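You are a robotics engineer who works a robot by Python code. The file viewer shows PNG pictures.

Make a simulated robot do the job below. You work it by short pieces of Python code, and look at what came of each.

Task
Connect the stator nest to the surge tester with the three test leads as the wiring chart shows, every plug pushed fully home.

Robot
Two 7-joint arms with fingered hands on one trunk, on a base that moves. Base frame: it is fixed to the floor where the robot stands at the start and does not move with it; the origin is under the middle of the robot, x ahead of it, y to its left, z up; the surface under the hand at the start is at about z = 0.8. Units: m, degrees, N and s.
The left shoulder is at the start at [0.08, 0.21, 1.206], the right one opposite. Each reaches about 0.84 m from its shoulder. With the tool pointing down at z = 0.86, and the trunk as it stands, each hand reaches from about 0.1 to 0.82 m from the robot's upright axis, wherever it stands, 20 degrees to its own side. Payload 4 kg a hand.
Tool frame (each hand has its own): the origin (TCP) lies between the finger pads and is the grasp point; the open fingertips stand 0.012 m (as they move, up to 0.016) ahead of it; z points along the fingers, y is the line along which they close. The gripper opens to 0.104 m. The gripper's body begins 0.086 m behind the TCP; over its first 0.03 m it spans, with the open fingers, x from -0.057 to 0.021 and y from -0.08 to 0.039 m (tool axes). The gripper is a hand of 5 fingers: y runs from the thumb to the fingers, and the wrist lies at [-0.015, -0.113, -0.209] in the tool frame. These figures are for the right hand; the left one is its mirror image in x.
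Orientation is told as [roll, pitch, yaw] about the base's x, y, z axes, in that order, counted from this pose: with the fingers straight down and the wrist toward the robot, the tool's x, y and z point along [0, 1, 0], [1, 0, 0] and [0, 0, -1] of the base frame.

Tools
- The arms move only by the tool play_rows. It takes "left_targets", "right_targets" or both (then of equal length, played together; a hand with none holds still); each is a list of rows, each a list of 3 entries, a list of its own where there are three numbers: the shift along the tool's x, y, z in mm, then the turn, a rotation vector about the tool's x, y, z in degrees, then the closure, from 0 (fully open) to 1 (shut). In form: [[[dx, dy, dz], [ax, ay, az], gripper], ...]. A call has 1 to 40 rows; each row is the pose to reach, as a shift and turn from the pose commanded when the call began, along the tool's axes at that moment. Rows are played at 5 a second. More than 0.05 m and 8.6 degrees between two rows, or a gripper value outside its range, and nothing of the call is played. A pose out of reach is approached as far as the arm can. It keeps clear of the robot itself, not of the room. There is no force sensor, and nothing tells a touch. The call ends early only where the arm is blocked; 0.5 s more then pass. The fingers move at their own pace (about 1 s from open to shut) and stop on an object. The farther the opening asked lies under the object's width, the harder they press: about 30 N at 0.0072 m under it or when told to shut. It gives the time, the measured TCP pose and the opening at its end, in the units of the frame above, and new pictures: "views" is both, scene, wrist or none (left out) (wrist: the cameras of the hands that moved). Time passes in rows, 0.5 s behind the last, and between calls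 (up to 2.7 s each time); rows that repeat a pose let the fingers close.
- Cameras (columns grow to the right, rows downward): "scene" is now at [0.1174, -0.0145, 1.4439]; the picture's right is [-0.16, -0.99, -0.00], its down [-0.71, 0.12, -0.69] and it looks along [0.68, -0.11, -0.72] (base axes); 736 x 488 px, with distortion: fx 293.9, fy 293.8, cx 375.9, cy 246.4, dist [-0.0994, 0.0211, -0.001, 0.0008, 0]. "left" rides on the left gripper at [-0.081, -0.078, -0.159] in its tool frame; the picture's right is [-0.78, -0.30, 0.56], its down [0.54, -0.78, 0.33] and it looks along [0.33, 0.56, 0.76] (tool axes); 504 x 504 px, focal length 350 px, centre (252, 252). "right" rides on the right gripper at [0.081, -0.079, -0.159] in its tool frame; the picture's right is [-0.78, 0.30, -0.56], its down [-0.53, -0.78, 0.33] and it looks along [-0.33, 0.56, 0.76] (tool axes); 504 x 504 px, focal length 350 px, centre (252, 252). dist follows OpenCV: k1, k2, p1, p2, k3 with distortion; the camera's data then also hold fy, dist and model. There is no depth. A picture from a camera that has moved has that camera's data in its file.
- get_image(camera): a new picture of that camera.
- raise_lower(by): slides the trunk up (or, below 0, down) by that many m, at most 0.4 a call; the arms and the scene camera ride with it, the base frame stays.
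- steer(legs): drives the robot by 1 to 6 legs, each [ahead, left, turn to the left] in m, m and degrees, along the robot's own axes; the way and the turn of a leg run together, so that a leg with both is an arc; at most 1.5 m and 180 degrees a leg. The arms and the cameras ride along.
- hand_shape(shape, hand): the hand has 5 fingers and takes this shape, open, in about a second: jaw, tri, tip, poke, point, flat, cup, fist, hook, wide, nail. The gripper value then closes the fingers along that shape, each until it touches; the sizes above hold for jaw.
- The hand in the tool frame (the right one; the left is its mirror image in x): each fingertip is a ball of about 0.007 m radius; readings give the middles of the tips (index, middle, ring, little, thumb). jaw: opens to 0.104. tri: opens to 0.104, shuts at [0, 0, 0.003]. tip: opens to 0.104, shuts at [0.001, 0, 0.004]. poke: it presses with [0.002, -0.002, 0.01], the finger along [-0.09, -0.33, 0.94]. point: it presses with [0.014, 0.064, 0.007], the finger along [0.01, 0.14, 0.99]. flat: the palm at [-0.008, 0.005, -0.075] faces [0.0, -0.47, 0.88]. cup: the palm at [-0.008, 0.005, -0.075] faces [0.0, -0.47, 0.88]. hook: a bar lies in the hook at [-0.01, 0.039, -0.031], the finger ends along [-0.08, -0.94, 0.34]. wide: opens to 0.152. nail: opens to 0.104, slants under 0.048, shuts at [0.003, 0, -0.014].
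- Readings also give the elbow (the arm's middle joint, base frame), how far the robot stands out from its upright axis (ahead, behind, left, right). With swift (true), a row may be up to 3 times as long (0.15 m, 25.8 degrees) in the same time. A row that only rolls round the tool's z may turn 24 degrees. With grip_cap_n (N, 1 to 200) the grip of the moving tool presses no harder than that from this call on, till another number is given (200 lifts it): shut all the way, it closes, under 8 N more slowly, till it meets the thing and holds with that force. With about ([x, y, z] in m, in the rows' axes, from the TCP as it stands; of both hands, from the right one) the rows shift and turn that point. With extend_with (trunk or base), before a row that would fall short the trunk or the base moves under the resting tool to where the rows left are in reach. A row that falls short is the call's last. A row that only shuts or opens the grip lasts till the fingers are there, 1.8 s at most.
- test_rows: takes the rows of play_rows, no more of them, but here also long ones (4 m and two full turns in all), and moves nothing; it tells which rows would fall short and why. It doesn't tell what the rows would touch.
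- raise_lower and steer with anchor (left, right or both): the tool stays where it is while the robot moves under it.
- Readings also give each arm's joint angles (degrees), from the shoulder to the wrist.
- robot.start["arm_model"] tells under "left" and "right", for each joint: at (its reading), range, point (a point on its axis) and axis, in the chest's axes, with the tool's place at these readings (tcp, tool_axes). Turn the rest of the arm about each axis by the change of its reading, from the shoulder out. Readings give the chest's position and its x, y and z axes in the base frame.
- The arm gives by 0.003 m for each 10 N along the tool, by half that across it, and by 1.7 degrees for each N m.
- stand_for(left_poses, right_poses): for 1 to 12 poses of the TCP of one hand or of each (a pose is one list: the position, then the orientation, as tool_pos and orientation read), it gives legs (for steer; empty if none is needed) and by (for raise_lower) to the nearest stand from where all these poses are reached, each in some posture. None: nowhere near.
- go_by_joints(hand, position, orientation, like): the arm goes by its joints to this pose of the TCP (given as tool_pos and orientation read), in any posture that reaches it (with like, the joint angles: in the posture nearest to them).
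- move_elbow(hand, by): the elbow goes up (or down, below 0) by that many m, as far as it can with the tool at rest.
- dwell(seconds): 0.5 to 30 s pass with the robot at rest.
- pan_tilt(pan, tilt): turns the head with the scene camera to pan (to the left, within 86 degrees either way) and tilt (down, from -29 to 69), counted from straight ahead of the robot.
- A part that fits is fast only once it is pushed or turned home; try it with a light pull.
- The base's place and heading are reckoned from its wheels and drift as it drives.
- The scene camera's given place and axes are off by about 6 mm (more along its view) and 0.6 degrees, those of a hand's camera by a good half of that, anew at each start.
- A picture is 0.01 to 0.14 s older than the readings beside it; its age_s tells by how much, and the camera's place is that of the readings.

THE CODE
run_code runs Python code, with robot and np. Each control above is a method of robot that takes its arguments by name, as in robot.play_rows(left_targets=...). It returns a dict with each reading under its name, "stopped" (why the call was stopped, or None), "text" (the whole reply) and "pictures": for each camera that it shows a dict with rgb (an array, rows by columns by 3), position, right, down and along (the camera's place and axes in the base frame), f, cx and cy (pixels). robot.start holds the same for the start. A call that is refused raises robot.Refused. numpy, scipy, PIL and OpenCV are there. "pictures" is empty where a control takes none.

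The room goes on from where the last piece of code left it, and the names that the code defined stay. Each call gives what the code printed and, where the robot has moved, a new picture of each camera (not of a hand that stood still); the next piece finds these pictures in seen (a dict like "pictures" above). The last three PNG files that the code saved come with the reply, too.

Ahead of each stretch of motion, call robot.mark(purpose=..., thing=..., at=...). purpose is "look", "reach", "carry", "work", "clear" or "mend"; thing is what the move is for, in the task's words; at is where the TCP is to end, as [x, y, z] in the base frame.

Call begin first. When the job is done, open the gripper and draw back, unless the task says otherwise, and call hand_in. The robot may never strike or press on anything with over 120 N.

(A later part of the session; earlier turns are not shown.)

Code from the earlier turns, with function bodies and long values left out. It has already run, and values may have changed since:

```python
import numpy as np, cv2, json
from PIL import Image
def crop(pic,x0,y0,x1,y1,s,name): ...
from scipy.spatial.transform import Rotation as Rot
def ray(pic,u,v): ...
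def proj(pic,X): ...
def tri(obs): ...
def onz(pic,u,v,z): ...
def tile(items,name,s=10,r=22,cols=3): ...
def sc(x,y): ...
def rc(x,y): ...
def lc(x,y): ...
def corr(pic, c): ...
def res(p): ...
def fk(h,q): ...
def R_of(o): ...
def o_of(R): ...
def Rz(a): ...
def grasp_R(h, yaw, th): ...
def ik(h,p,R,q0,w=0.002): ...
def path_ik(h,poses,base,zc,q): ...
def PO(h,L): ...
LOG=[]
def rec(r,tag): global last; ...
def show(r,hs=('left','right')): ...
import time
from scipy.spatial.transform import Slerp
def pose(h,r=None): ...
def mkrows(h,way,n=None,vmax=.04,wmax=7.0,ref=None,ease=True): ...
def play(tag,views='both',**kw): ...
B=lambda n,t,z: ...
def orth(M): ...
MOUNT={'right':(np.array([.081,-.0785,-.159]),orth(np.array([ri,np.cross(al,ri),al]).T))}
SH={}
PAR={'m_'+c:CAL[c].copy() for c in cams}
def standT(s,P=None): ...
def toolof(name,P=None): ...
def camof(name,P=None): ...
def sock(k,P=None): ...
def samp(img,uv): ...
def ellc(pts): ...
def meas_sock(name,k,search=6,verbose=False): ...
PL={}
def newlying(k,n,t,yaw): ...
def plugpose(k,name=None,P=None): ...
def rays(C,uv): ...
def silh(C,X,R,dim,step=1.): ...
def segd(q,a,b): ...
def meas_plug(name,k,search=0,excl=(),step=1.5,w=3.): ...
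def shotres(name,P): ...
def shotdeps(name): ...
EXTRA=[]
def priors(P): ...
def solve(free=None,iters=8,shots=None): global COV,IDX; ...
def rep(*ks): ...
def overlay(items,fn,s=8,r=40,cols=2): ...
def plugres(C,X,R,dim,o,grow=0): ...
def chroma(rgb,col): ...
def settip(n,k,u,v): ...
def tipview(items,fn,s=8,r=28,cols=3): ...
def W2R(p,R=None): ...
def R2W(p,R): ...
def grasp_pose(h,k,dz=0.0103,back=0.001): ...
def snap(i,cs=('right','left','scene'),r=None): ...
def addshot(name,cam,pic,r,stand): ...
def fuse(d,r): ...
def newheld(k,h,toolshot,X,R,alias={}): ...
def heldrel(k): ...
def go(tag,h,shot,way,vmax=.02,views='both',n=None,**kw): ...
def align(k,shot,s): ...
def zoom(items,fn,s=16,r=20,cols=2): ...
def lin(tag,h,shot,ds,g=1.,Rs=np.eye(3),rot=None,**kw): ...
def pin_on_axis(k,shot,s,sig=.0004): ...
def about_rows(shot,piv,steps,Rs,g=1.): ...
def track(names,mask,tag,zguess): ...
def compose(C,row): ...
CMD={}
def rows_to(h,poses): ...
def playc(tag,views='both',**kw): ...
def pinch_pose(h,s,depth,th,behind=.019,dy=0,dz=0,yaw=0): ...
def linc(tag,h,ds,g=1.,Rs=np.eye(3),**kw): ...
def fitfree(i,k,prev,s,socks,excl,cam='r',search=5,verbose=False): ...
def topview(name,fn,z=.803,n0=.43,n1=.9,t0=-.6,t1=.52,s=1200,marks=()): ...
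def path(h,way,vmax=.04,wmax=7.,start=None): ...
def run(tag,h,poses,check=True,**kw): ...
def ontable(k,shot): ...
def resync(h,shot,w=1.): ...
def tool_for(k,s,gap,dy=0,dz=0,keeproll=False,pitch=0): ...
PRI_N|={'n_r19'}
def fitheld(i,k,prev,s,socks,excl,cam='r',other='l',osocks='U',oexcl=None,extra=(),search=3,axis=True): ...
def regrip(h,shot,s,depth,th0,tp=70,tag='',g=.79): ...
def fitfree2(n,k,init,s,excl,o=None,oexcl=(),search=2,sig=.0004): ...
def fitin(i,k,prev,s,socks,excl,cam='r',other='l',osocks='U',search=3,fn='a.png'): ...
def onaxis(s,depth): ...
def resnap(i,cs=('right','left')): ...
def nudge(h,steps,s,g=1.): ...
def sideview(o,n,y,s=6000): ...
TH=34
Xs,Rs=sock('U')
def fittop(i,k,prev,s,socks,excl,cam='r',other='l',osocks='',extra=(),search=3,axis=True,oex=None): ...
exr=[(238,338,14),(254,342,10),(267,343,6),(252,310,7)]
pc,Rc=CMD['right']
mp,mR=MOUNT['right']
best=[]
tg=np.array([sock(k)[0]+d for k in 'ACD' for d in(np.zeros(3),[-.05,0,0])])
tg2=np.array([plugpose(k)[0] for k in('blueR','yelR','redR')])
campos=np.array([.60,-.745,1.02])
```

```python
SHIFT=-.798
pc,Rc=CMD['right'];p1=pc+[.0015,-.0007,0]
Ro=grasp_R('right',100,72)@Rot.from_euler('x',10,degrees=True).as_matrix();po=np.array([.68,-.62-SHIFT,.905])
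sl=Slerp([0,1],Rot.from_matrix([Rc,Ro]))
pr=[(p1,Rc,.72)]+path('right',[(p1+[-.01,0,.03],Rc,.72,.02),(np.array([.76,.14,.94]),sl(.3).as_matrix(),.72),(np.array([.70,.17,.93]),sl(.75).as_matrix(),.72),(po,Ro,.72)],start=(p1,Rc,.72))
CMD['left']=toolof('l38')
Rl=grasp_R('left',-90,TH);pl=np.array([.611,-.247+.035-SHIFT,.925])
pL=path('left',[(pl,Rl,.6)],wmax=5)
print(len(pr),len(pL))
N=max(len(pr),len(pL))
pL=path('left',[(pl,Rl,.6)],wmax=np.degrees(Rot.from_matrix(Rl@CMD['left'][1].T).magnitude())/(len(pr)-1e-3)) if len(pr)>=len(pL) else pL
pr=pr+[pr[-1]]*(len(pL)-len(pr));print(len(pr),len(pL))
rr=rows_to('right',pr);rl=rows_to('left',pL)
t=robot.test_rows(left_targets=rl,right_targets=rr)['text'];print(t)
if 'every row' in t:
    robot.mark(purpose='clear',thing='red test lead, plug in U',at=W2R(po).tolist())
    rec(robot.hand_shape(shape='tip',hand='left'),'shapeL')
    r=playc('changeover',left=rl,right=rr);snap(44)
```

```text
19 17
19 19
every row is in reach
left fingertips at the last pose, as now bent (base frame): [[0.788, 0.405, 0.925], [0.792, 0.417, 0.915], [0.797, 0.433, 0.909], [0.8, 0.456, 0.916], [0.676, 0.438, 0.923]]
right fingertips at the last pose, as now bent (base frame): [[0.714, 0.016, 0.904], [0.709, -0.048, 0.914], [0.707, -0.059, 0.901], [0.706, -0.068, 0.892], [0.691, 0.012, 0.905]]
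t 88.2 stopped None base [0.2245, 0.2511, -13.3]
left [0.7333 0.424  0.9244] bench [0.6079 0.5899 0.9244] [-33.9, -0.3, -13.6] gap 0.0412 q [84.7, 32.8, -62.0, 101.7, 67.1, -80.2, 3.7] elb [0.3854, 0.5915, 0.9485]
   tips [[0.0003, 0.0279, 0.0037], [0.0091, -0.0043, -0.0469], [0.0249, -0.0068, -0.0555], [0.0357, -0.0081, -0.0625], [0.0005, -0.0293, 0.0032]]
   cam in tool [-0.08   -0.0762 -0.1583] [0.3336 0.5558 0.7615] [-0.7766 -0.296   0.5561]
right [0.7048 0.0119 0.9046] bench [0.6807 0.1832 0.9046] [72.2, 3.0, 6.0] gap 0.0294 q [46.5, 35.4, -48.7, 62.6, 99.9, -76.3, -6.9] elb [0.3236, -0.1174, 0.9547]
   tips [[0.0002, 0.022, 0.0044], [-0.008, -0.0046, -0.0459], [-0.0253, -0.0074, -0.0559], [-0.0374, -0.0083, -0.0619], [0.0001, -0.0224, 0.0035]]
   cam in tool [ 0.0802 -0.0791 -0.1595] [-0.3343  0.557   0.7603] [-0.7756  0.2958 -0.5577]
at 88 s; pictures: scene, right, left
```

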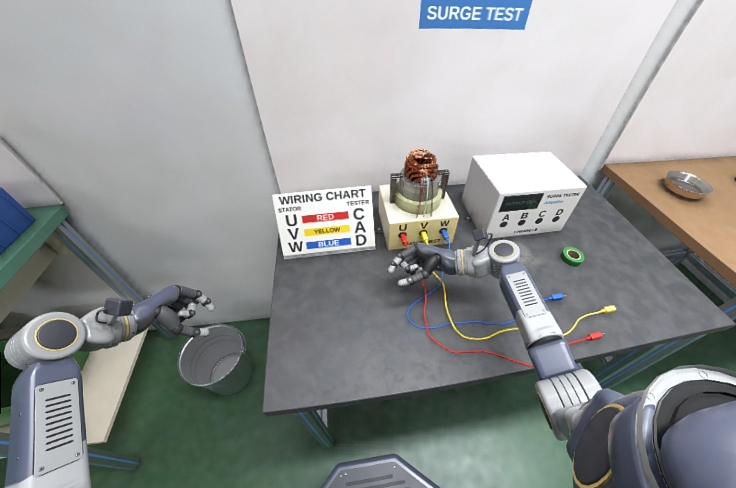

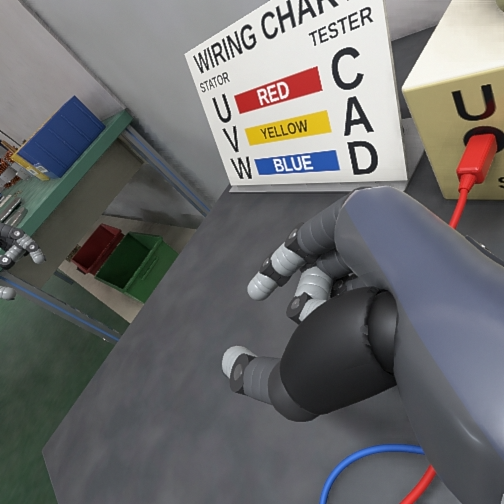

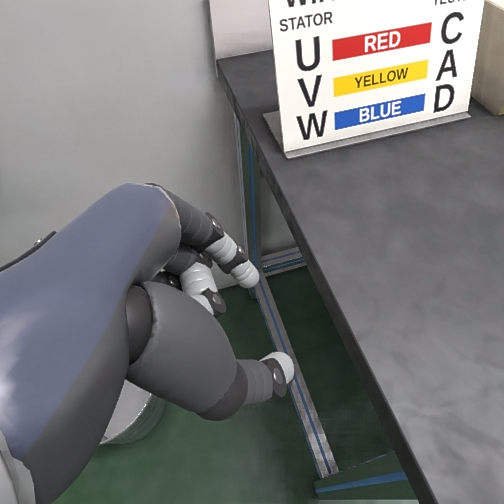

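```python
robot.mark(purpose='look',thing='floor to the right of the robot',at=list(last['right_tool_pos']))
r=rec(robot.pan_tilt(pan=-50,tilt=46),'panR')
addshot('s45','scene',r['pictures']['scene'],r,1);C=camof('s45')
im=np.ascontiguousarray(C['rgb'].astype(np.uint8));a=np.linspace(0,2*np.pi,60)
for tb in(-.1,-.5):
    uv=proj(C,np.c_[.16+.28*np.cos(a),tb+.28*np.sin(a),0*a]);cv2.polylines(im,[uv.round().astype(np.int32)],True,(255,255,0),1)
Image.fromarray(im).resize((1472,976)).save('a.png')
```

```text
at 90 s; pictures: scene, a.png
```

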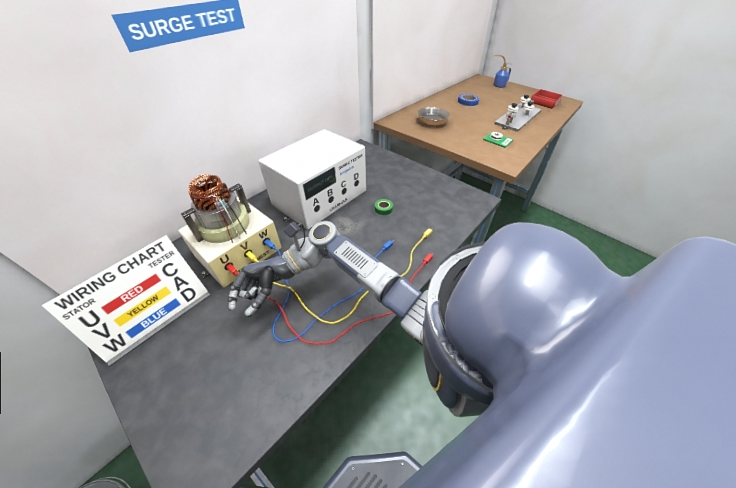

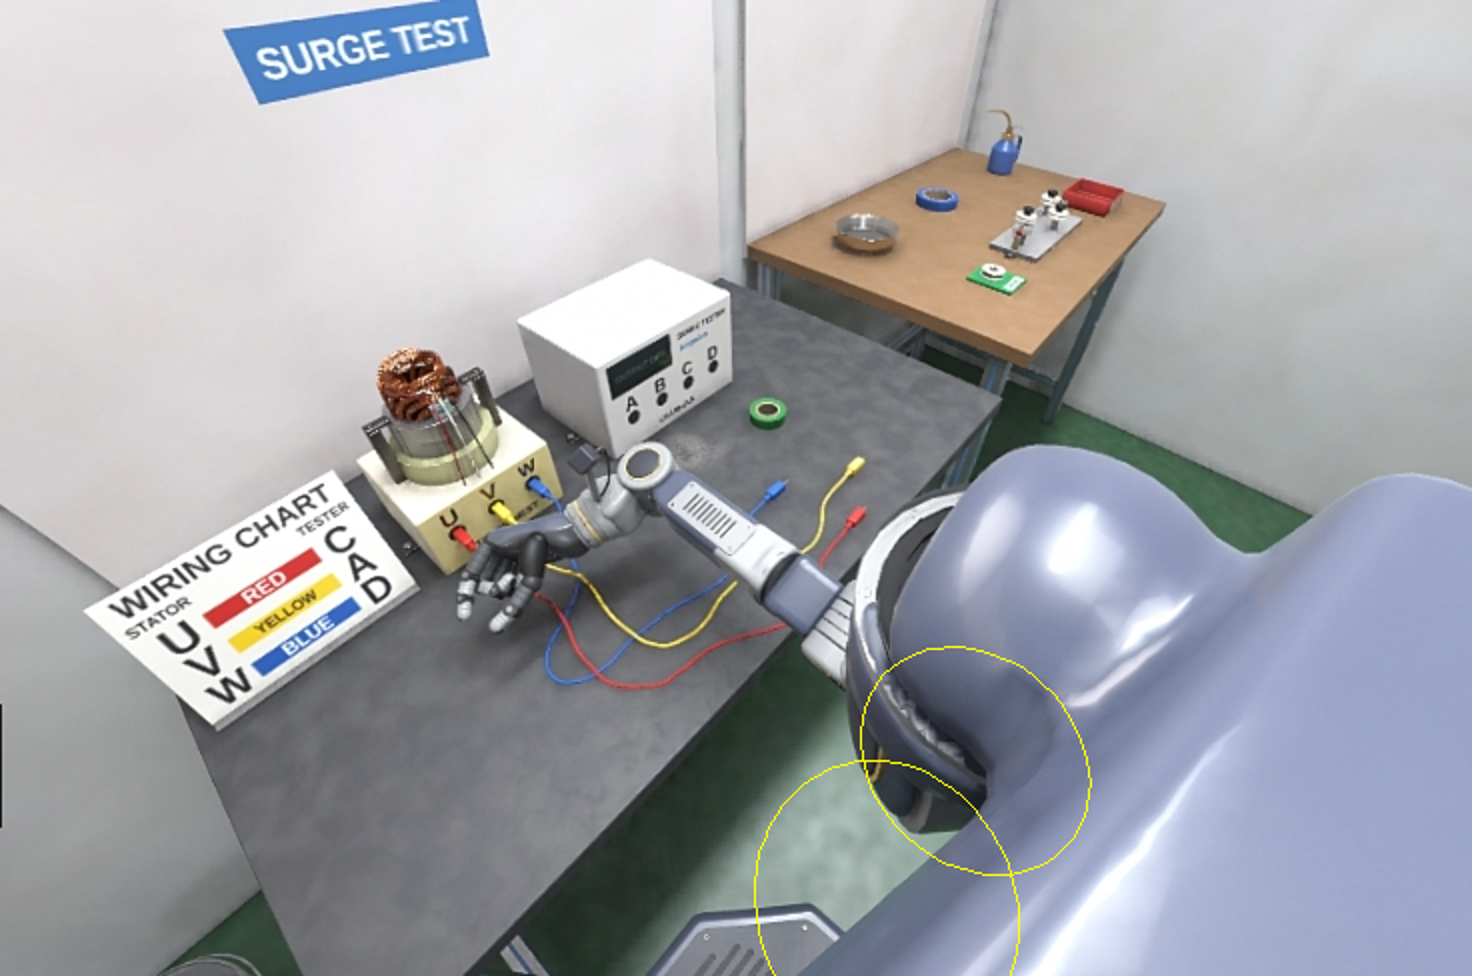

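```python
robot.mark(purpose='reach',thing='blue test lead, tester end plug',at=W2R([.611,-.247,.812]).tolist())
cmd_old={h:W2R(*CMD[h]) for h in CMD};r_old=LOG[-2][1]
r=rec(robot.steer(legs=[[-.008,-.798,0]]),'steer2');show(r)
r=rec(robot.pan_tilt(pan=12,tilt=48),'panL');show(r)
PAR['st2']=PAR['st1'].copy();STAND=2
snap(46)
```

```text
t 94.2 stopped None base [0.0377, -0.5488, -12.8]
left [ 0.5408 -0.3698  0.9241] bench [ 0.6146 -0.2269  0.9241] [-34.0, -0.3, -13.2] gap 0.0412 q [84.8, 32.7, -62.0, 101.7, 67.0, -80.1, 3.7] elb [0.1948, -0.2083, 0.9491]
   tips [[0.0003, 0.0279, 0.0037], [0.0091, -0.0043, -0.0469], [0.0249, -0.0068, -0.0555], [0.0357, -0.0081, -0.0625], [0.0005, -0.0293, 0.0032]]
right [ 0.5152 -0.783   0.9044] bench [ 0.6904 -0.6339  0.9044] [72.2, 2.9, 6.4] gap 0.0294 q [46.6, 35.4, -48.7, 62.6, 99.9, -76.2, -6.9] elb [0.1398, -0.9148, 0.954]
   tips [[0.0002, 0.022, 0.0044], [-0.008, -0.0046, -0.0459], [-0.0253, -0.0074, -0.0559], [-0.0374, -0.0083, -0.0619], [0.0001, -0.0224, 0.0035]]
t 95.9 stopped None base [0.0377, -0.5488, -12.8]
left [ 0.5414 -0.3709  0.9237] bench [ 0.6154 -0.2278  0.9237] [-34.0, -0.3, -13.2] gap 0.0412 q [84.8, 32.7, -62.0, 101.7, 67.0, -80.1, 3.7] elb [0.1891, -0.2042, 0.9505]
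   tips [[0.0003, 0.0279, 0.0037], [0.0091, -0.0043, -0.0469], [0.0249, -0.0068, -0.0555], [0.0357, -0.0081, -0.0625], [0.0005, -0.0293, 0.0032]]
right [ 0.5153 -0.7848  0.9041] bench [ 0.691  -0.6356  0.9041] [72.2, 3.0, 6.5] gap 0.0294 q [46.6, 35.4, -48.7, 62.6, 99.9, -76.2, -6.9] elb [0.1398, -0.9148, 0.954]
   tips [[0.0002, 0.022, 0.0044], [-0.008, -0.0046, -0.0459], [-0.0253, -0.0074, -0.0559], [-0.0374, -0.0083, -0.0619], [0.0001, -0.0224, 0.0035]]
at 96 s; pictures: scene, right, left
```

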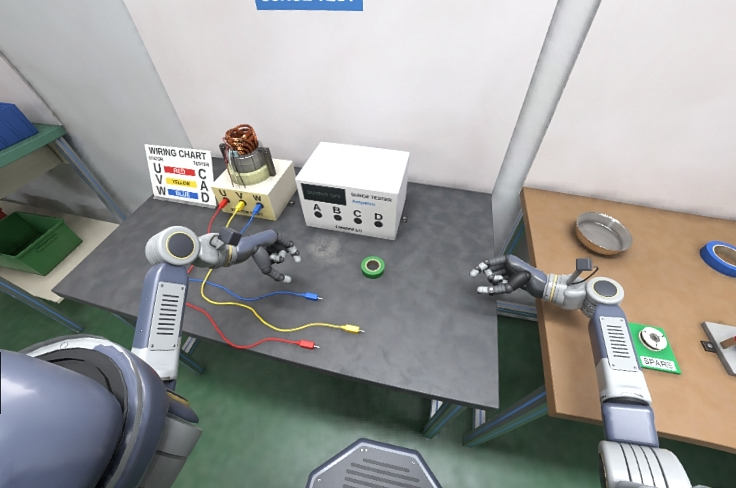

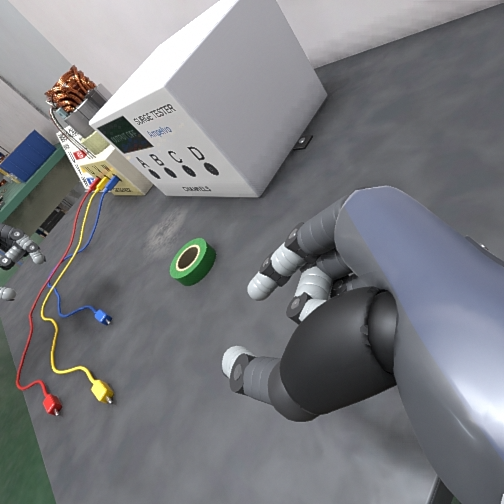

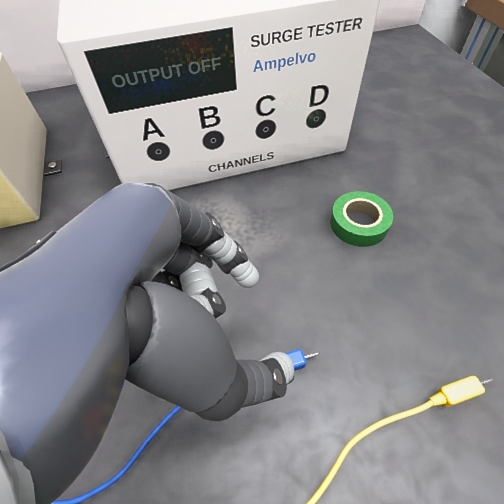

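```python
del SH['s45'],PAR['n_s45']
for k,uv in zip('ABCD',[(158.5,151.5),(213,140),(266,129),(316,118.5)]): SH['l46']['socks'][k]=(*uv,1.)
for k,uv in zip('ABCD',[(154,173),(170,172),(189,171),(211,169.5)]): SH['r46']['socks'][k]=(*uv,1.)
for k,uv in zip('ABCD',[(318,215),(338,218),(358,221),(378,224)]): SH['s46']['socks'][k]=(*uv,1.)
N46=['l46','r46','s46']
solve(free={'st2'},shots=N46);rep('st2')
for n in N46:
    for k in 'ABCD': meas_sock(n,k,search=3,verbose=True)
solve(free={'st2','n_l46','n_r46','n_s46'},shots=N46)
for n,k in[('l46','yelR'),('r46','blueR'),('r46','yelR'),('r46','redR'),('s46','blueR'),('s46','yelR'),('s46','redR')]: print(n,k,meas_plug(n,k,search=4))
print(meas_plug('l46','blueR',search=3,excl=[(278,368,19)]))
GS=[n for n in SH if int(n[1:]) in(0,1,2,3,4,5,6,7,11,14,15,16,17,21,26,32,38,46)]
def gsolve(iters=6):
    free=set()
    for n in GS: free|=shotdeps(n)
    free|={k for k in PAR if k[:2] in('x_','st','m_')}
    return solve(free=free,shots=GS,iters=iters)
t0=time.time();print(gsolve(),time.time()-t0);rep('st2','m_left','m_right','test','nest','zt','dim','p_blueR','p_yelR','p_redR','n_l46','n_r46')
overlay([('l46','blueR'),('l46','yelR'),('r46','blueR'),('r46','yelR'),('r46','redR'),('s46','blueR')],'a.png',s=7,r=32,cols=3)
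topview('s46','b.png')
```

```text
st2 [-7.1  6.3 -4.7] +- [2.3 6.7 7.7]
l46 A [158.53 151.73] off [0.11 0.27] grow -0.08 rms 0.04 48
l46 B [213.41 140.31] off [0.2  0.04] grow -0.11 rms 0.05 48
l46 C [265.88 129.4 ] off [ 0.2  -0.15] grow -0.14 rms 0.04 48
l46 D [316.06 118.93] off [ 0.09 -0.35] grow -0.13 rms 0.06 48
r46 A [154.44 174.18] off [-0.67  0.38] grow -0.11 rms 0.06 48
r46 B [170.3  172.82] off [-0.49  0.3 ] grow -0.11 rms 0.05 48
r46 C [188.95 171.09] off [-0.35  0.1 ] grow -0.1 rms 0.05 48
r46 D [211.35 169.15] off [-0.13 -0.01] grow -0.14 rms 0.06 48
s46 A [318.22 214.65] off [0.13 0.26] grow -0.03 rms 0.05 48
s46 B [337.8  217.76] off [0.24 0.19] grow -0.09 rms 0.06 48
s46 C [357.94 220.97] off [0.35 0.12] grow -0.08 rms 0.03 48
s46 D [378.47 224.25] off [0.36 0.01] grow -0.06 rms 0.03 48
l46 yelR (67, array([0., 0.]))
r46 blueR (23, array([0., 0.]))
r46 yelR (34, array([0., 0.]))
r46 redR (31, array([1., 1.]))
s46 blueR (18, array([0., 0.]))
s46 yelR (20, array([-1.,  0.]))
s46 redR (20, array([-1.,  0.]))
(23, array([1., 0.]))
458.18968841327137 13.827630996704102
st2 [ -4.8  11.4 -10.3] +- [1.1 1.8 2.1]
m_left [-1.1 -0.2  1.9  0.9 -2.9 -1.9] +- [0.6 0.6 0.6 0.9 1.  1. ]
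m_right [-3.4 -1.2  4.6  4.2  4.   0.1] +- [0.4 0.3 0.3 0.9 1.1 1. ]
test [ 851.2 -186.1  859.6   -4.4   60.1] +- [0.7 0.3 0.2 1.6 0.1]
nest [852.6 124.6 859.7  -4.6  60.1] +- [0.6 0.1 0.1 1.7 0.1]
zt [800.8] +- [0.3]
dim [31.5 13.5 14.1  2.8 13.8] +- [0.1 0.1 0.2 0.1 0.1]
p_blueR [  613.6  -246.7 -1570.6] +- [ 0.7  0.5 15.6]
p_yelR [  552.4  -369.4 -1569.3] +- [0.8 0.7 8.3]
p_redR [  492.6  -280.7 -1572.5] +- [ 0.7  0.7 15.1]
n_l46 [-0.3 -0.3 -0.3 -0.1 -1.3 -0.3] +- [0.6 0.6 0.5 1.6 1.6 1.5]
n_r46 [ 0.2  0.2 -0.2 -0.7  1.  -0.8] +- [0.6 0.6 0.5 1.4 1.3 1.5]
at 96 s; pictures: a.png, b.png
```

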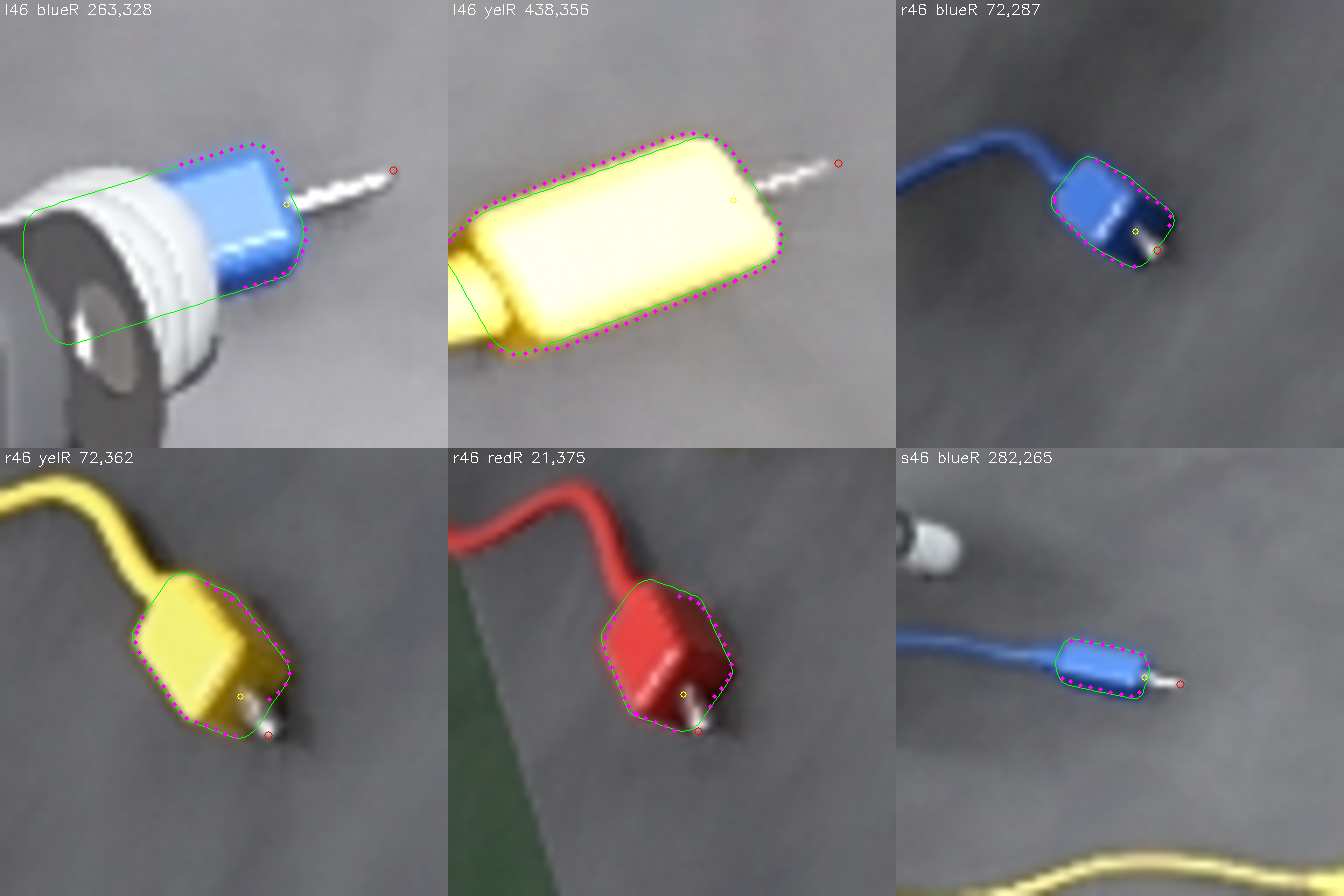

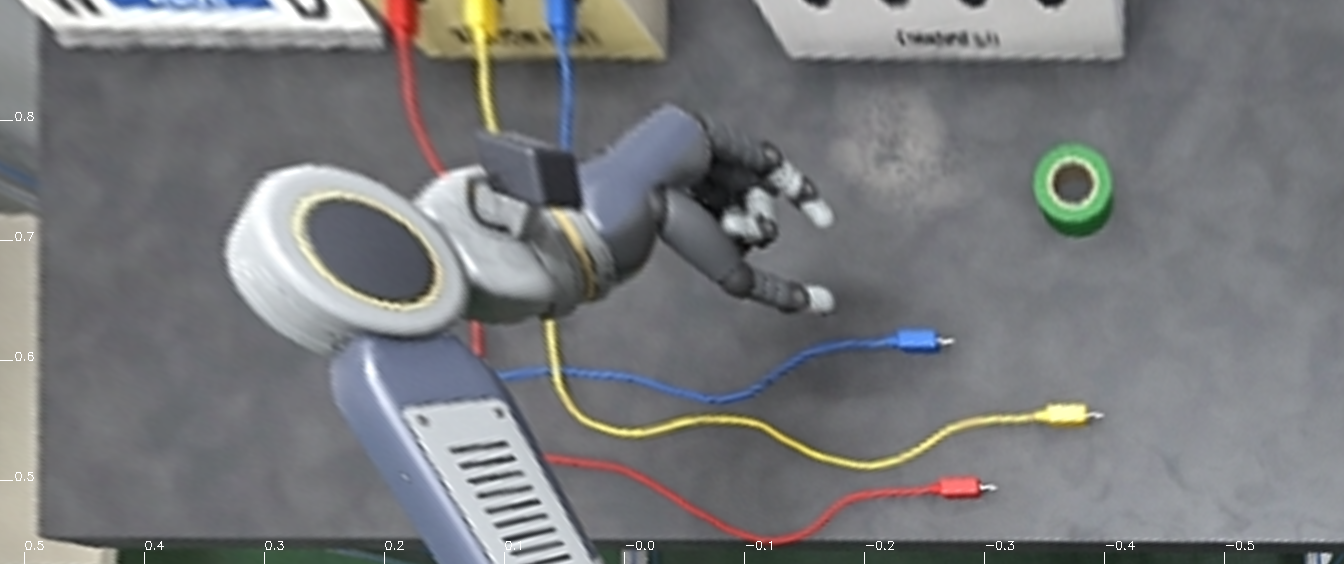

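```python
CMD['left']=toolof('l46');CMD['right']=toolof('r46')
pg,Rg=grasp_pose('left','blueR',dz=.0111,back=.001)
robot.mark(purpose='reach',thing='blue test lead, tester end plug',at=W2R(pg).tolist())
r=run('blueR_down','left',path('left',[(pg+[0,.002,.03],Rg,.7,.025),(pg,Rg,.72,.012)]));snap(47,('left','right'))
def fitlying(i,k,cam='l',other='r',socks='',osocks='ABCD',tip=None):
    n=cam+str(i);o=other+str(i);h={'r':'right','l':'left'}[cam];PRI_N.add('n_'+n)
    for kk in socks: meas_sock(n,kk,search=4,verbose=True)
    for kk in osocks: meas_sock(o,kk,search=2)
    solve(free={'n_'+o},shots=[o],iters=3)
    sh=[s for s in SH if k in SH[s]['plugs'] or s in(n,o)]
    for it in range(2):
        meas_plug(n,k,search=5 if it==0 else 0);meas_plug(o,k,search=1 if it==0 else 0);solve(free={'n_'+n,'n_'+o,'p_'+k},shots=sh,iters=4)
    p,R=toolof(n);rep('p_'+k,'n_'+n);print('cmd-act',(CMD[h][0]-p)*1000,'plug in tool',R.T@(plugpose(k)[0]-p)*1000,'height',p[2]-PAR['zt'][0])
    overlay([(n,k),(o,k)],'a.png',s=7,r=50)
fitlying(47,'blueR',socks='ABCD')
```

```text
t 97.6 stopped None base [0.0377, -0.5487, -12.8]
left [ 0.5419 -0.3932  0.8143] bench [ 0.6214 -0.2493  0.8143] [-34.2, -0.1, -13.7] gap 0.0292 q [89.0, 19.8, -69.4, 90.5, 59.9, -70.4, -12.3] elb [0.1649, -0.2631, 0.9186]
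   tips [[-0.0001, 0.0216, 0.0043], [0.0091, -0.0043, -0.0469], [0.0249, -0.0068, -0.0555], [0.0376, -0.0083, -0.0614], [0.0, -0.0237, 0.0027]]
   cam in tool [-0.0811 -0.0797 -0.1563] [0.3342 0.5567 0.7604] [-0.7759 -0.2957  0.5574]
l47 A [93.93 47.22] off [-0.96 -1.7 ] grow 0.03 rms 0.05 48
l47 B [169.63  34.73] off [-0.63 -1.89] grow 0.01 rms 0.04 48
l47 C [240.73  23.  ] off [-0.33 -2.06] grow -0.04 rms 0.05 48
l47 D [307.68  11.93] off [-0.02 -2.26] grow -0.01 rms 0.08 41
p_blueR [  613.6  -246.6 -1571.6] +- [0.1 0.2 6. ]
n_l47 [ 0.3  0.  -1.2  1.6  1.6 -0.8] +- [0.2 0.2 0.3 1.  1.4 0.9]
cmd-act [-0.14255031  1.26679575 -0.06534982] plug in tool [ 1.01942553 -0.194739    4.2784158 ] height 0.011167830936404166
at 98 s; pictures: scene, left, a.png
```

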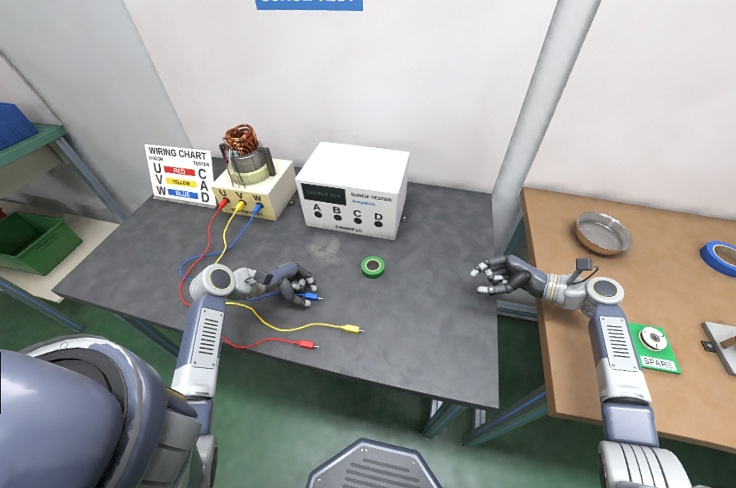

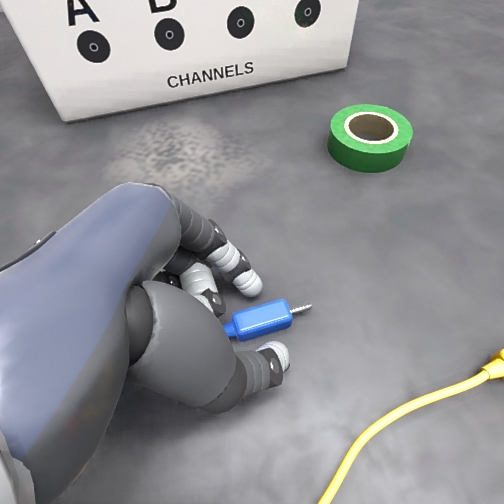

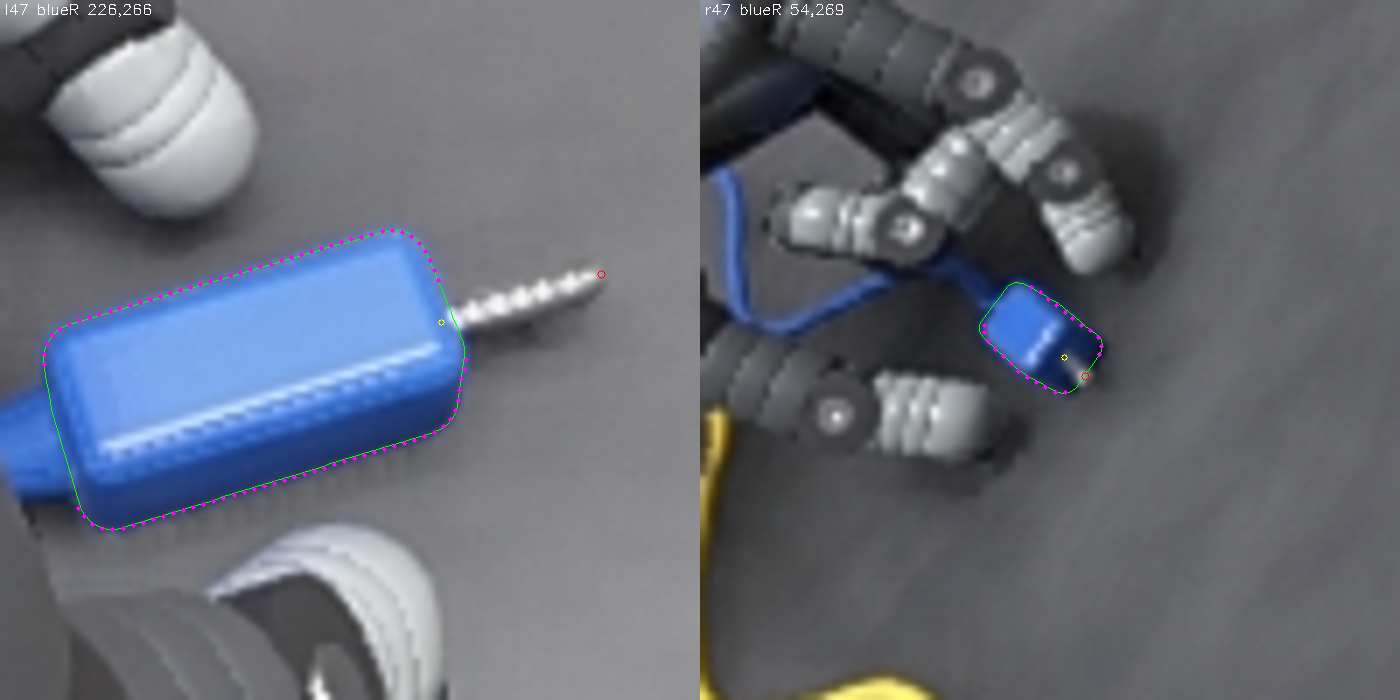

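```python
Image.fromarray(SH['l47']['rgb'].astype(np.uint8) if 'rgb' in SH['l47'] else camof('l47')['rgb'].astype(np.uint8)).resize((1008,1008),Image.BICUBIC).save('a.png')
Image.fromarray(camof('r47')['rgb'].astype(np.uint8)).resize((1008,1008),Image.BICUBIC).save('b.png')
sc=robot.get_image(camera='scene')['pictures']['scene']
Image.fromarray(sc['rgb'].astype(np.uint8)).resize((1472,976),Image.BICUBIC).save('c.png')
print({k:v for k,v in PL.items() if k.endswith('R')}, {k:PAR['p_'+k] for k in ['blueR','yelR','redR']})
for k in 'ABCD': print(k,sock(k))
```

```text
{'blueR': ('lying',), 'yelR': ('lying',), 'redR': ('lying',)} {'blueR': array([ 0.61358569, -0.24662563, -1.57157966]), 'yelR': array([ 0.55238445, -0.36940539, -1.56930036]), 'redR': array([ 0.49262681, -0.28072618, -1.572523  ])}
A (array([ 0.8512101 , -0.18605993,  0.85958082]), array([[ 0.99999017,  0.00443504,  0.        ],
       [-0.00443504,  0.99999017, -0.        ],
       [-0.        ,  0.        ,  1.        ]]))
B (array([ 0.85094375, -0.24611651,  0.85958082]), array([[ 0.99999017,  0.00443504,  0.        ],
       [-0.00443504,  0.99999017, -0.        ],
       [-0.        ,  0.        ,  1.        ]]))
C (array([ 0.85067739, -0.30617309,  0.85958082]), array([[ 0.99999017,  0.00443504,  0.        ],
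       [-0.00443504,  0.99999017, -0.        ],
       [-0.        ,  0.        ,  1.        ]]))
D (array([ 0.85041104, -0.36622966,  0.85958082]), array([[ 0.99999017,  0.00443504,  0.        ],
       [-0.00443504,  0.99999017, -0.        ],
       [-0.        ,  0.        ,  1.        ]]))
at 98 s; pictures: a.png, b.png, c.png
```

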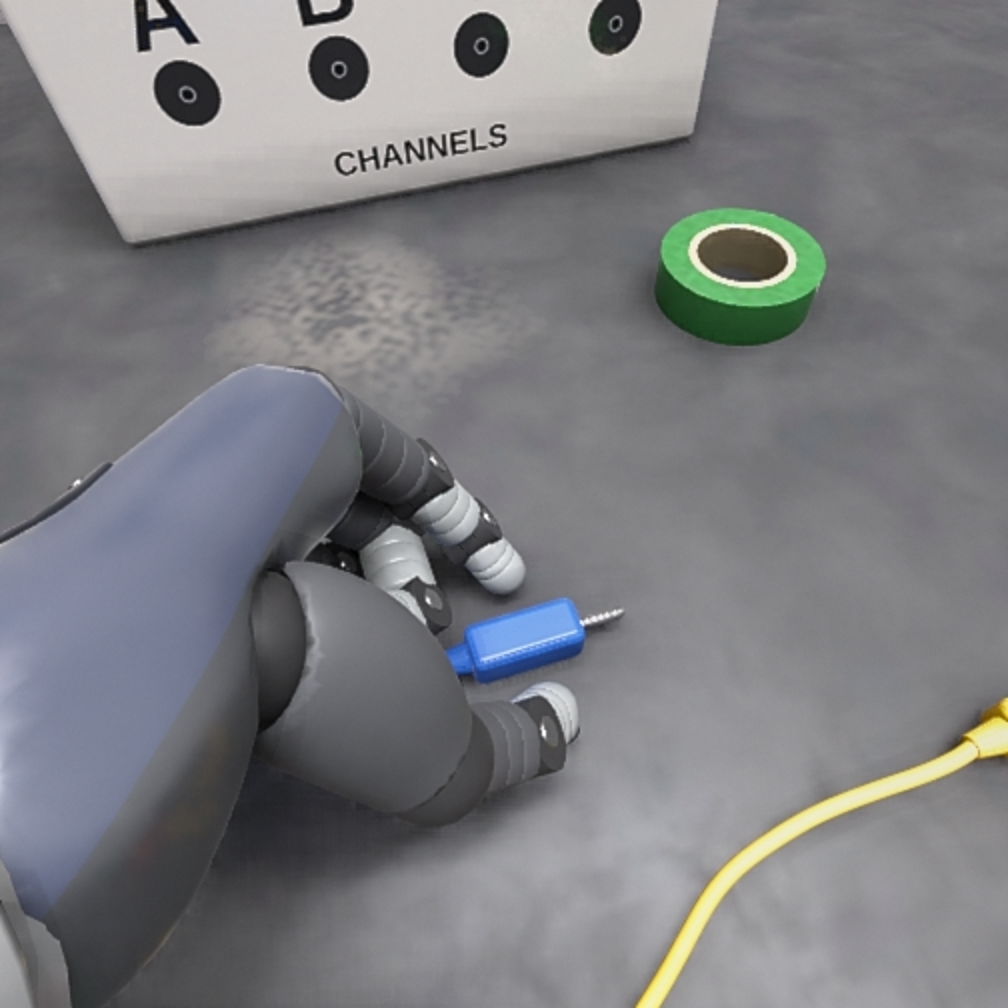

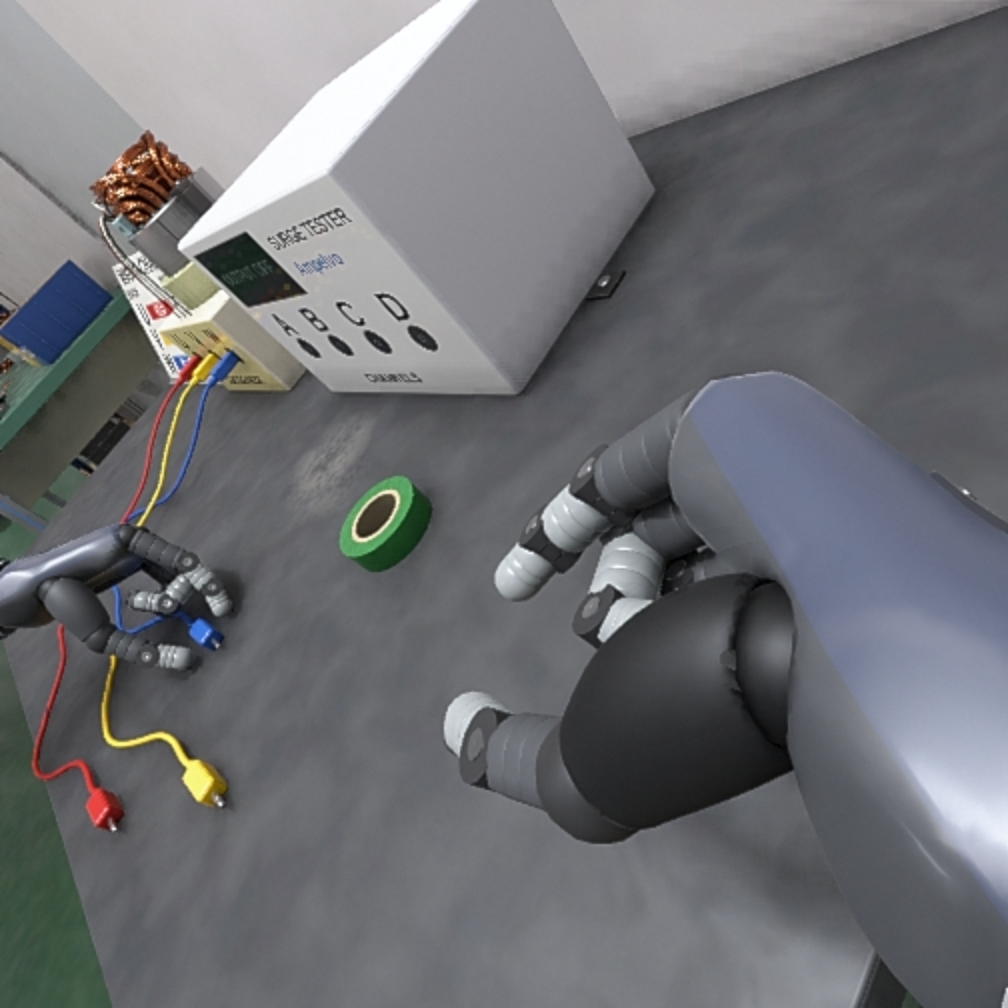

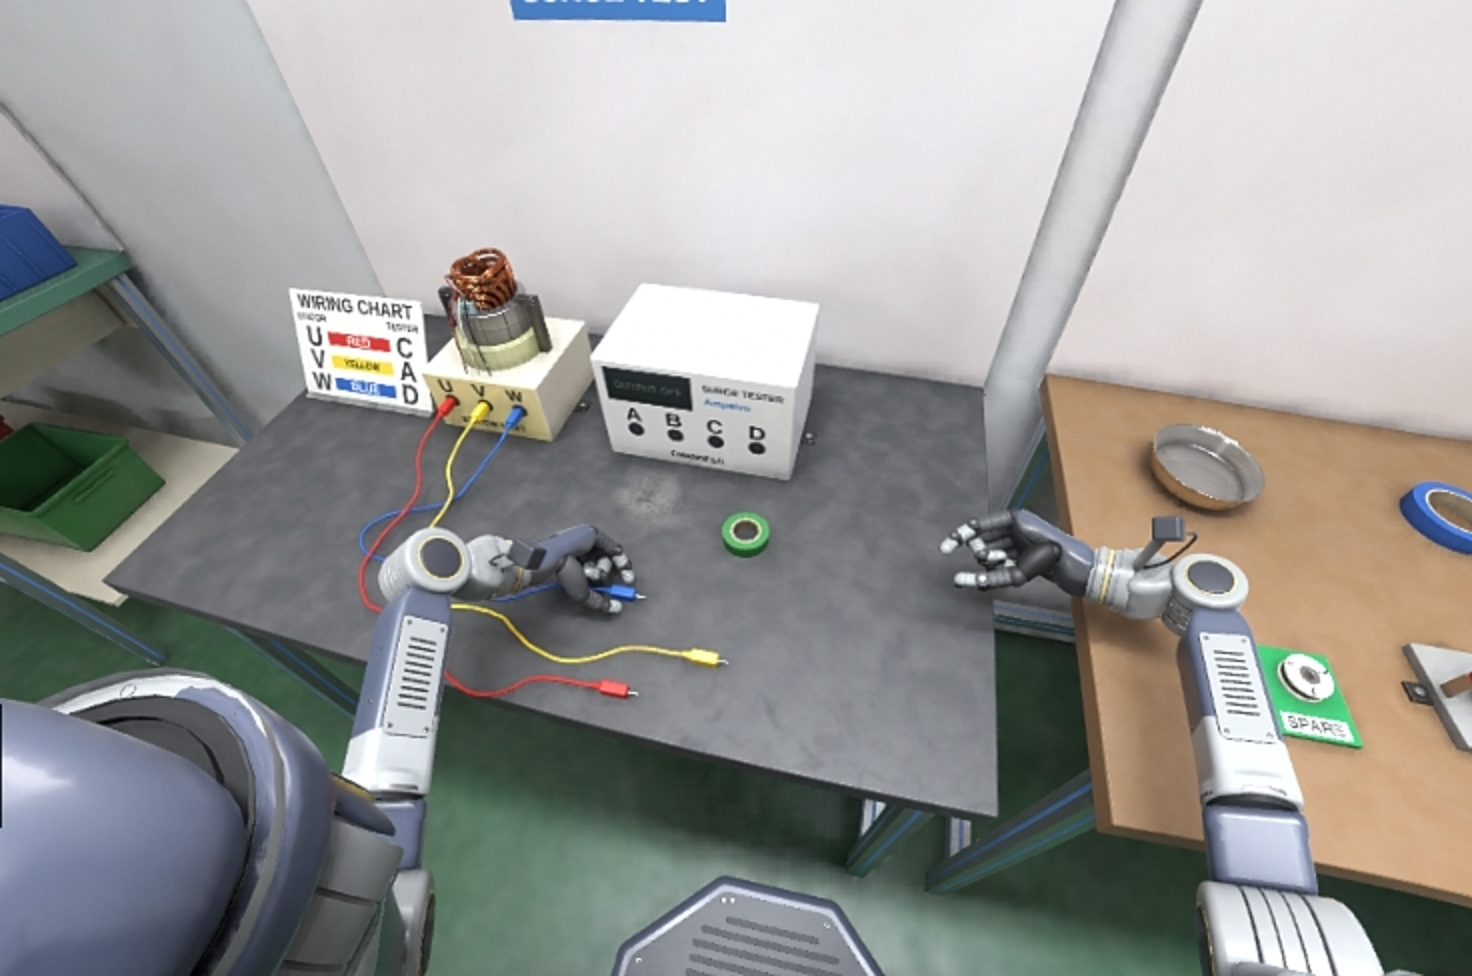

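```python
robot.mark(purpose='reach',thing="blue lead's free plug",at=W2R(CMD['left'][0]).tolist())
r=linc('close blueR','left',[[0,0,0]],g=1.,views='both')
snap(48,('left','right'))
print(r['text'][:1500])
tile([(camof('l48'),265,320),(camof('r48'),100,315)],'a.png',s=6,r=60,cols=2)
```

```text
t 99.6 stopped None base [0.0377, -0.5488, -12.8]
left [ 0.5419 -0.3928  0.8148] bench [ 0.6213 -0.249   0.8148] [-34.2, -0.2, -13.7] gap 0.0064 q [89.1, 19.8, -69.3, 90.5, 60.0, -70.5, -12.4] elb [0.1649, -0.2631, 0.9186]
   tips [[-0.0024, 0.008, 0.0037], [0.0086, -0.0034, -0.0557], [0.0241, -0.0069, -0.0639], [0.0367, -0.0073, -0.0687], [0.0018, -0.0137, 0.0016]]
   cam in tool [-0.0812 -0.0796 -0.1563] [0.3345 0.5557 0.761 ] [-0.7763 -0.2955  0.5569]
time_s: 99.6
left_tool_pos: [0.5419, -0.3928, 0.8148]
left_orientation: [-34.2, -0.2, -13.7]
left_finger_gap: 0.0064
left_shape: tip
left_fingertips: [[-0.0024, 0.008, 0.0037], [0.0086, -0.0034, -0.0557], [0.0241, -0.0069, -0.0639], [0.0367, -0.0073, -0.0687], [0.0018, -0.0137, 0.0016]]
left_joint angles: [89.1, 19.8, -69.3, 90.5, 60.0, -70.5, -12.4]
left_elbow: [0.1649, -0.2631, 0.9186]
right_tool_pos: [0.5151, -0.7852, 0.9041]
right_orientation: [72.2, 3.0, 6.4]
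right_finger_gap: 0.0294
right_shape: tip
right_fingertips: [[0.0002, 0.022, 0.0044], [-0.008, -0.0046, -0.0459], [-0.0253, -0.0074, -0.0559], [-0.0374, -0.0083, -0.0619], [0.0001, -0.0224, 0.0035]]
right_joint angles: [46.6, 35.4, -48.7, 62.6, 99.9, -76.2, -6.8]
right_elbow: [0.1398, -0.9148, 0.954]
left joints allow a turn about the tool's z of: [150.0, -180.0]
trunk travel left (down, up): [-0.581, 0.259]
robot x, y, heading: [0.0377, -0.5488, -12.8]
stands out: [0.59, 0.27, 0.452, 0.407]
chest position: [0.0372, -0.5451, 1.2056]
chest axes: [[0.9748, -0.2229, -0.002], [0.2229, 0.9748, 0.0001], [0.0019, -0.0006, 1.0]]
head pan, tilt: [11.9, 48.0]
at 100 s; pictures: scene, left, a.png
```

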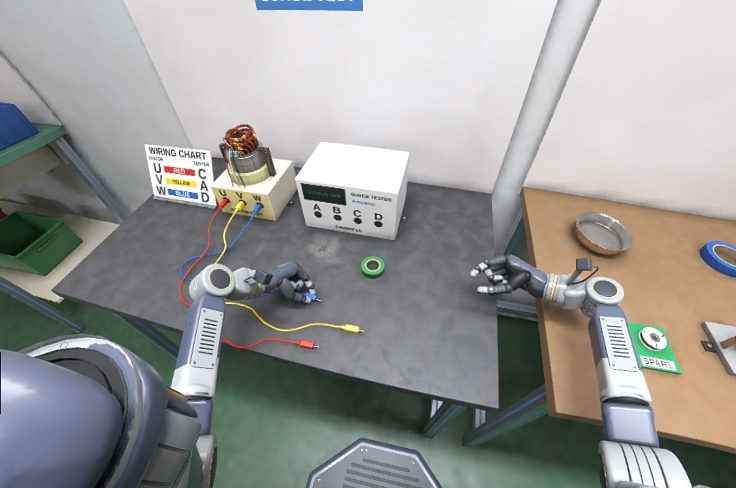

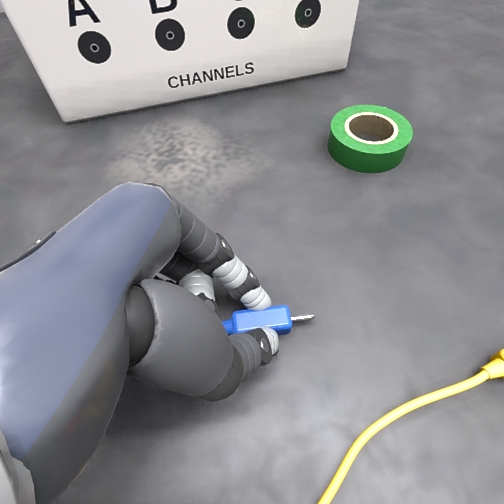

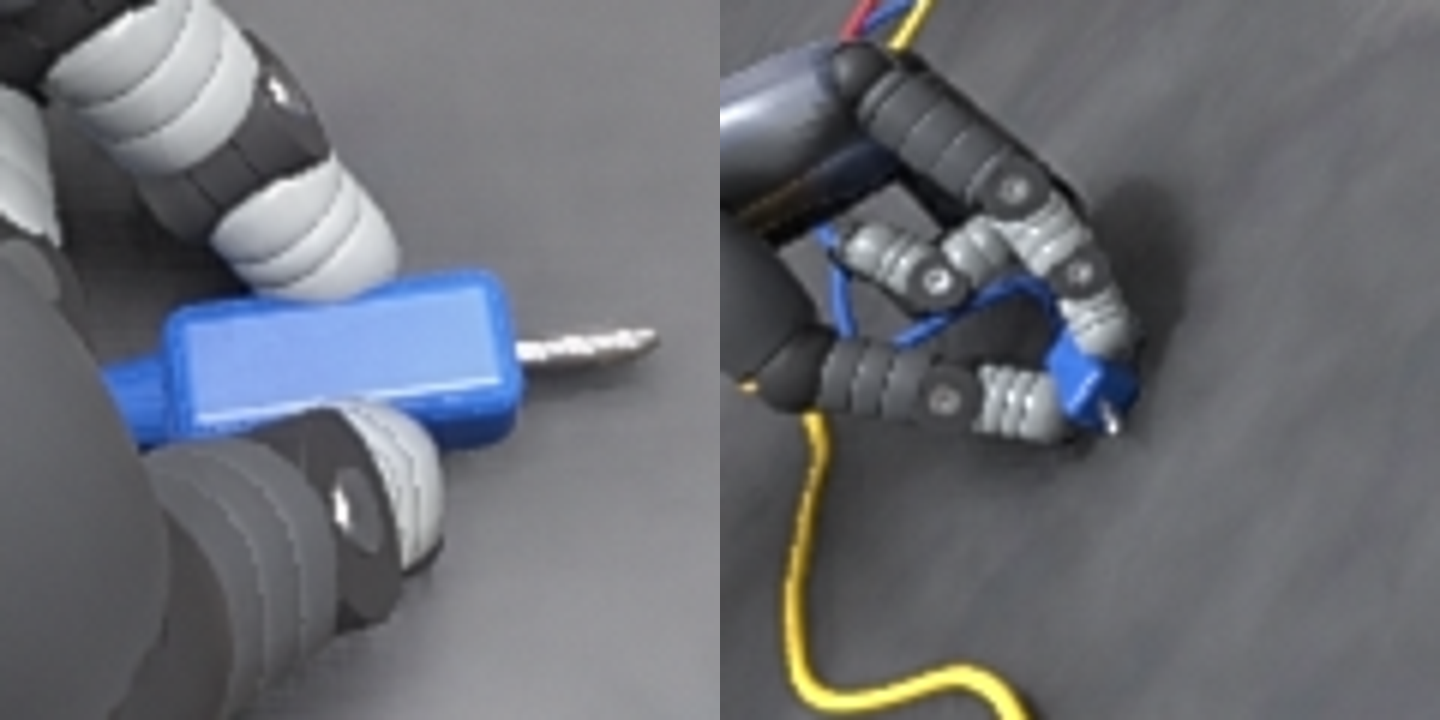

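```python
EXL=[(266,338,14),(250,342,10),(237,343,6),(256,304,9)]
print(SH['l47']['r']['left_tool_pos'],SH['l47']['r']['left_orientation'])
pics=[]
for i in range(4):
    q=robot.get_image(camera='left');pics.append((q['pictures']['left'],265,320));print(q.get('time_s'),q.get('left_fingertips'),q.get('left_tool_pos'))
tile(pics,'c.png',s=5,r=55,cols=2)
PRI_N.add('n_l48')
for kk in 'ABCD': meas_sock('l48',kk,search=4,verbose=True);meas_sock('r48',kk,search=2)
solve(free={'n_l48','n_r48'},shots=['l48','r48'],iters=3)
X,R=plugpose('blueR')
newheld('bD0','left','l48',X,R@Rz(-6),{'r48':'l48'})
EXTRA.append(lambda P:P['p_bD0'][3:5]/[.08,.05])
for it in range(3):
    meas_plug('l48','bD0',search=3 if it==0 else 0,excl=EXL);meas_plug('r48','bD0',search=1 if it==0 else 0)
    solve(free={'n_l48','p_bD0'},shots=['l48','r48'],iters=4)
rep('p_bD0','n_l48');X2,R2=plugpose('bD0','l48');print((X2-X)*1000,Rot.from_matrix(R.T@R2).as_euler('xyz',degrees=True))
print('cmd-act',(CMD['left'][0]-toolof('l48')[0])*1000)
overlay([('l48','bD0'),('r48','bD0')],'a.png',s=7,r=50)
```

```text
[0.5419, -0.3932, 0.8143] [-34.2, -0.1, -13.7]
None None None
None None None
None None None
None None None
l48 A [94.71 47.8 ] off [-1.06 -1.94] grow 0.03 rms 0.04 48
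l48 B [170.22  35.34] off [-0.7  -2.12] grow 0.01 rms 0.04 48
l48 C [241.15  23.61] off [-0.37 -2.32] grow -0.04 rms 0.04 48
l48 D [307.93  12.61] off [-0.05 -2.46] grow -0.02 rms 0.04 41
p_bD0 [  1.8  -1.3   4.3  61.7  -4.6 -74.4] +- [ 0.2  0.2  0.5 35.4 26.3 14.1]
n_l48 [-0.2 -0.  -1.1  1.7  1.9 -0.5] +- [0.3 0.4 0.4 1.1 1.6 1.5]
[-1.71110623  0.93260006  0.13476003] [  3.54711425  -0.13013958 -10.26592896]
cmd-act [ 0.4578766   0.92953008 -0.6474139 ]
at 100 s; pictures: c.png, a.png
```

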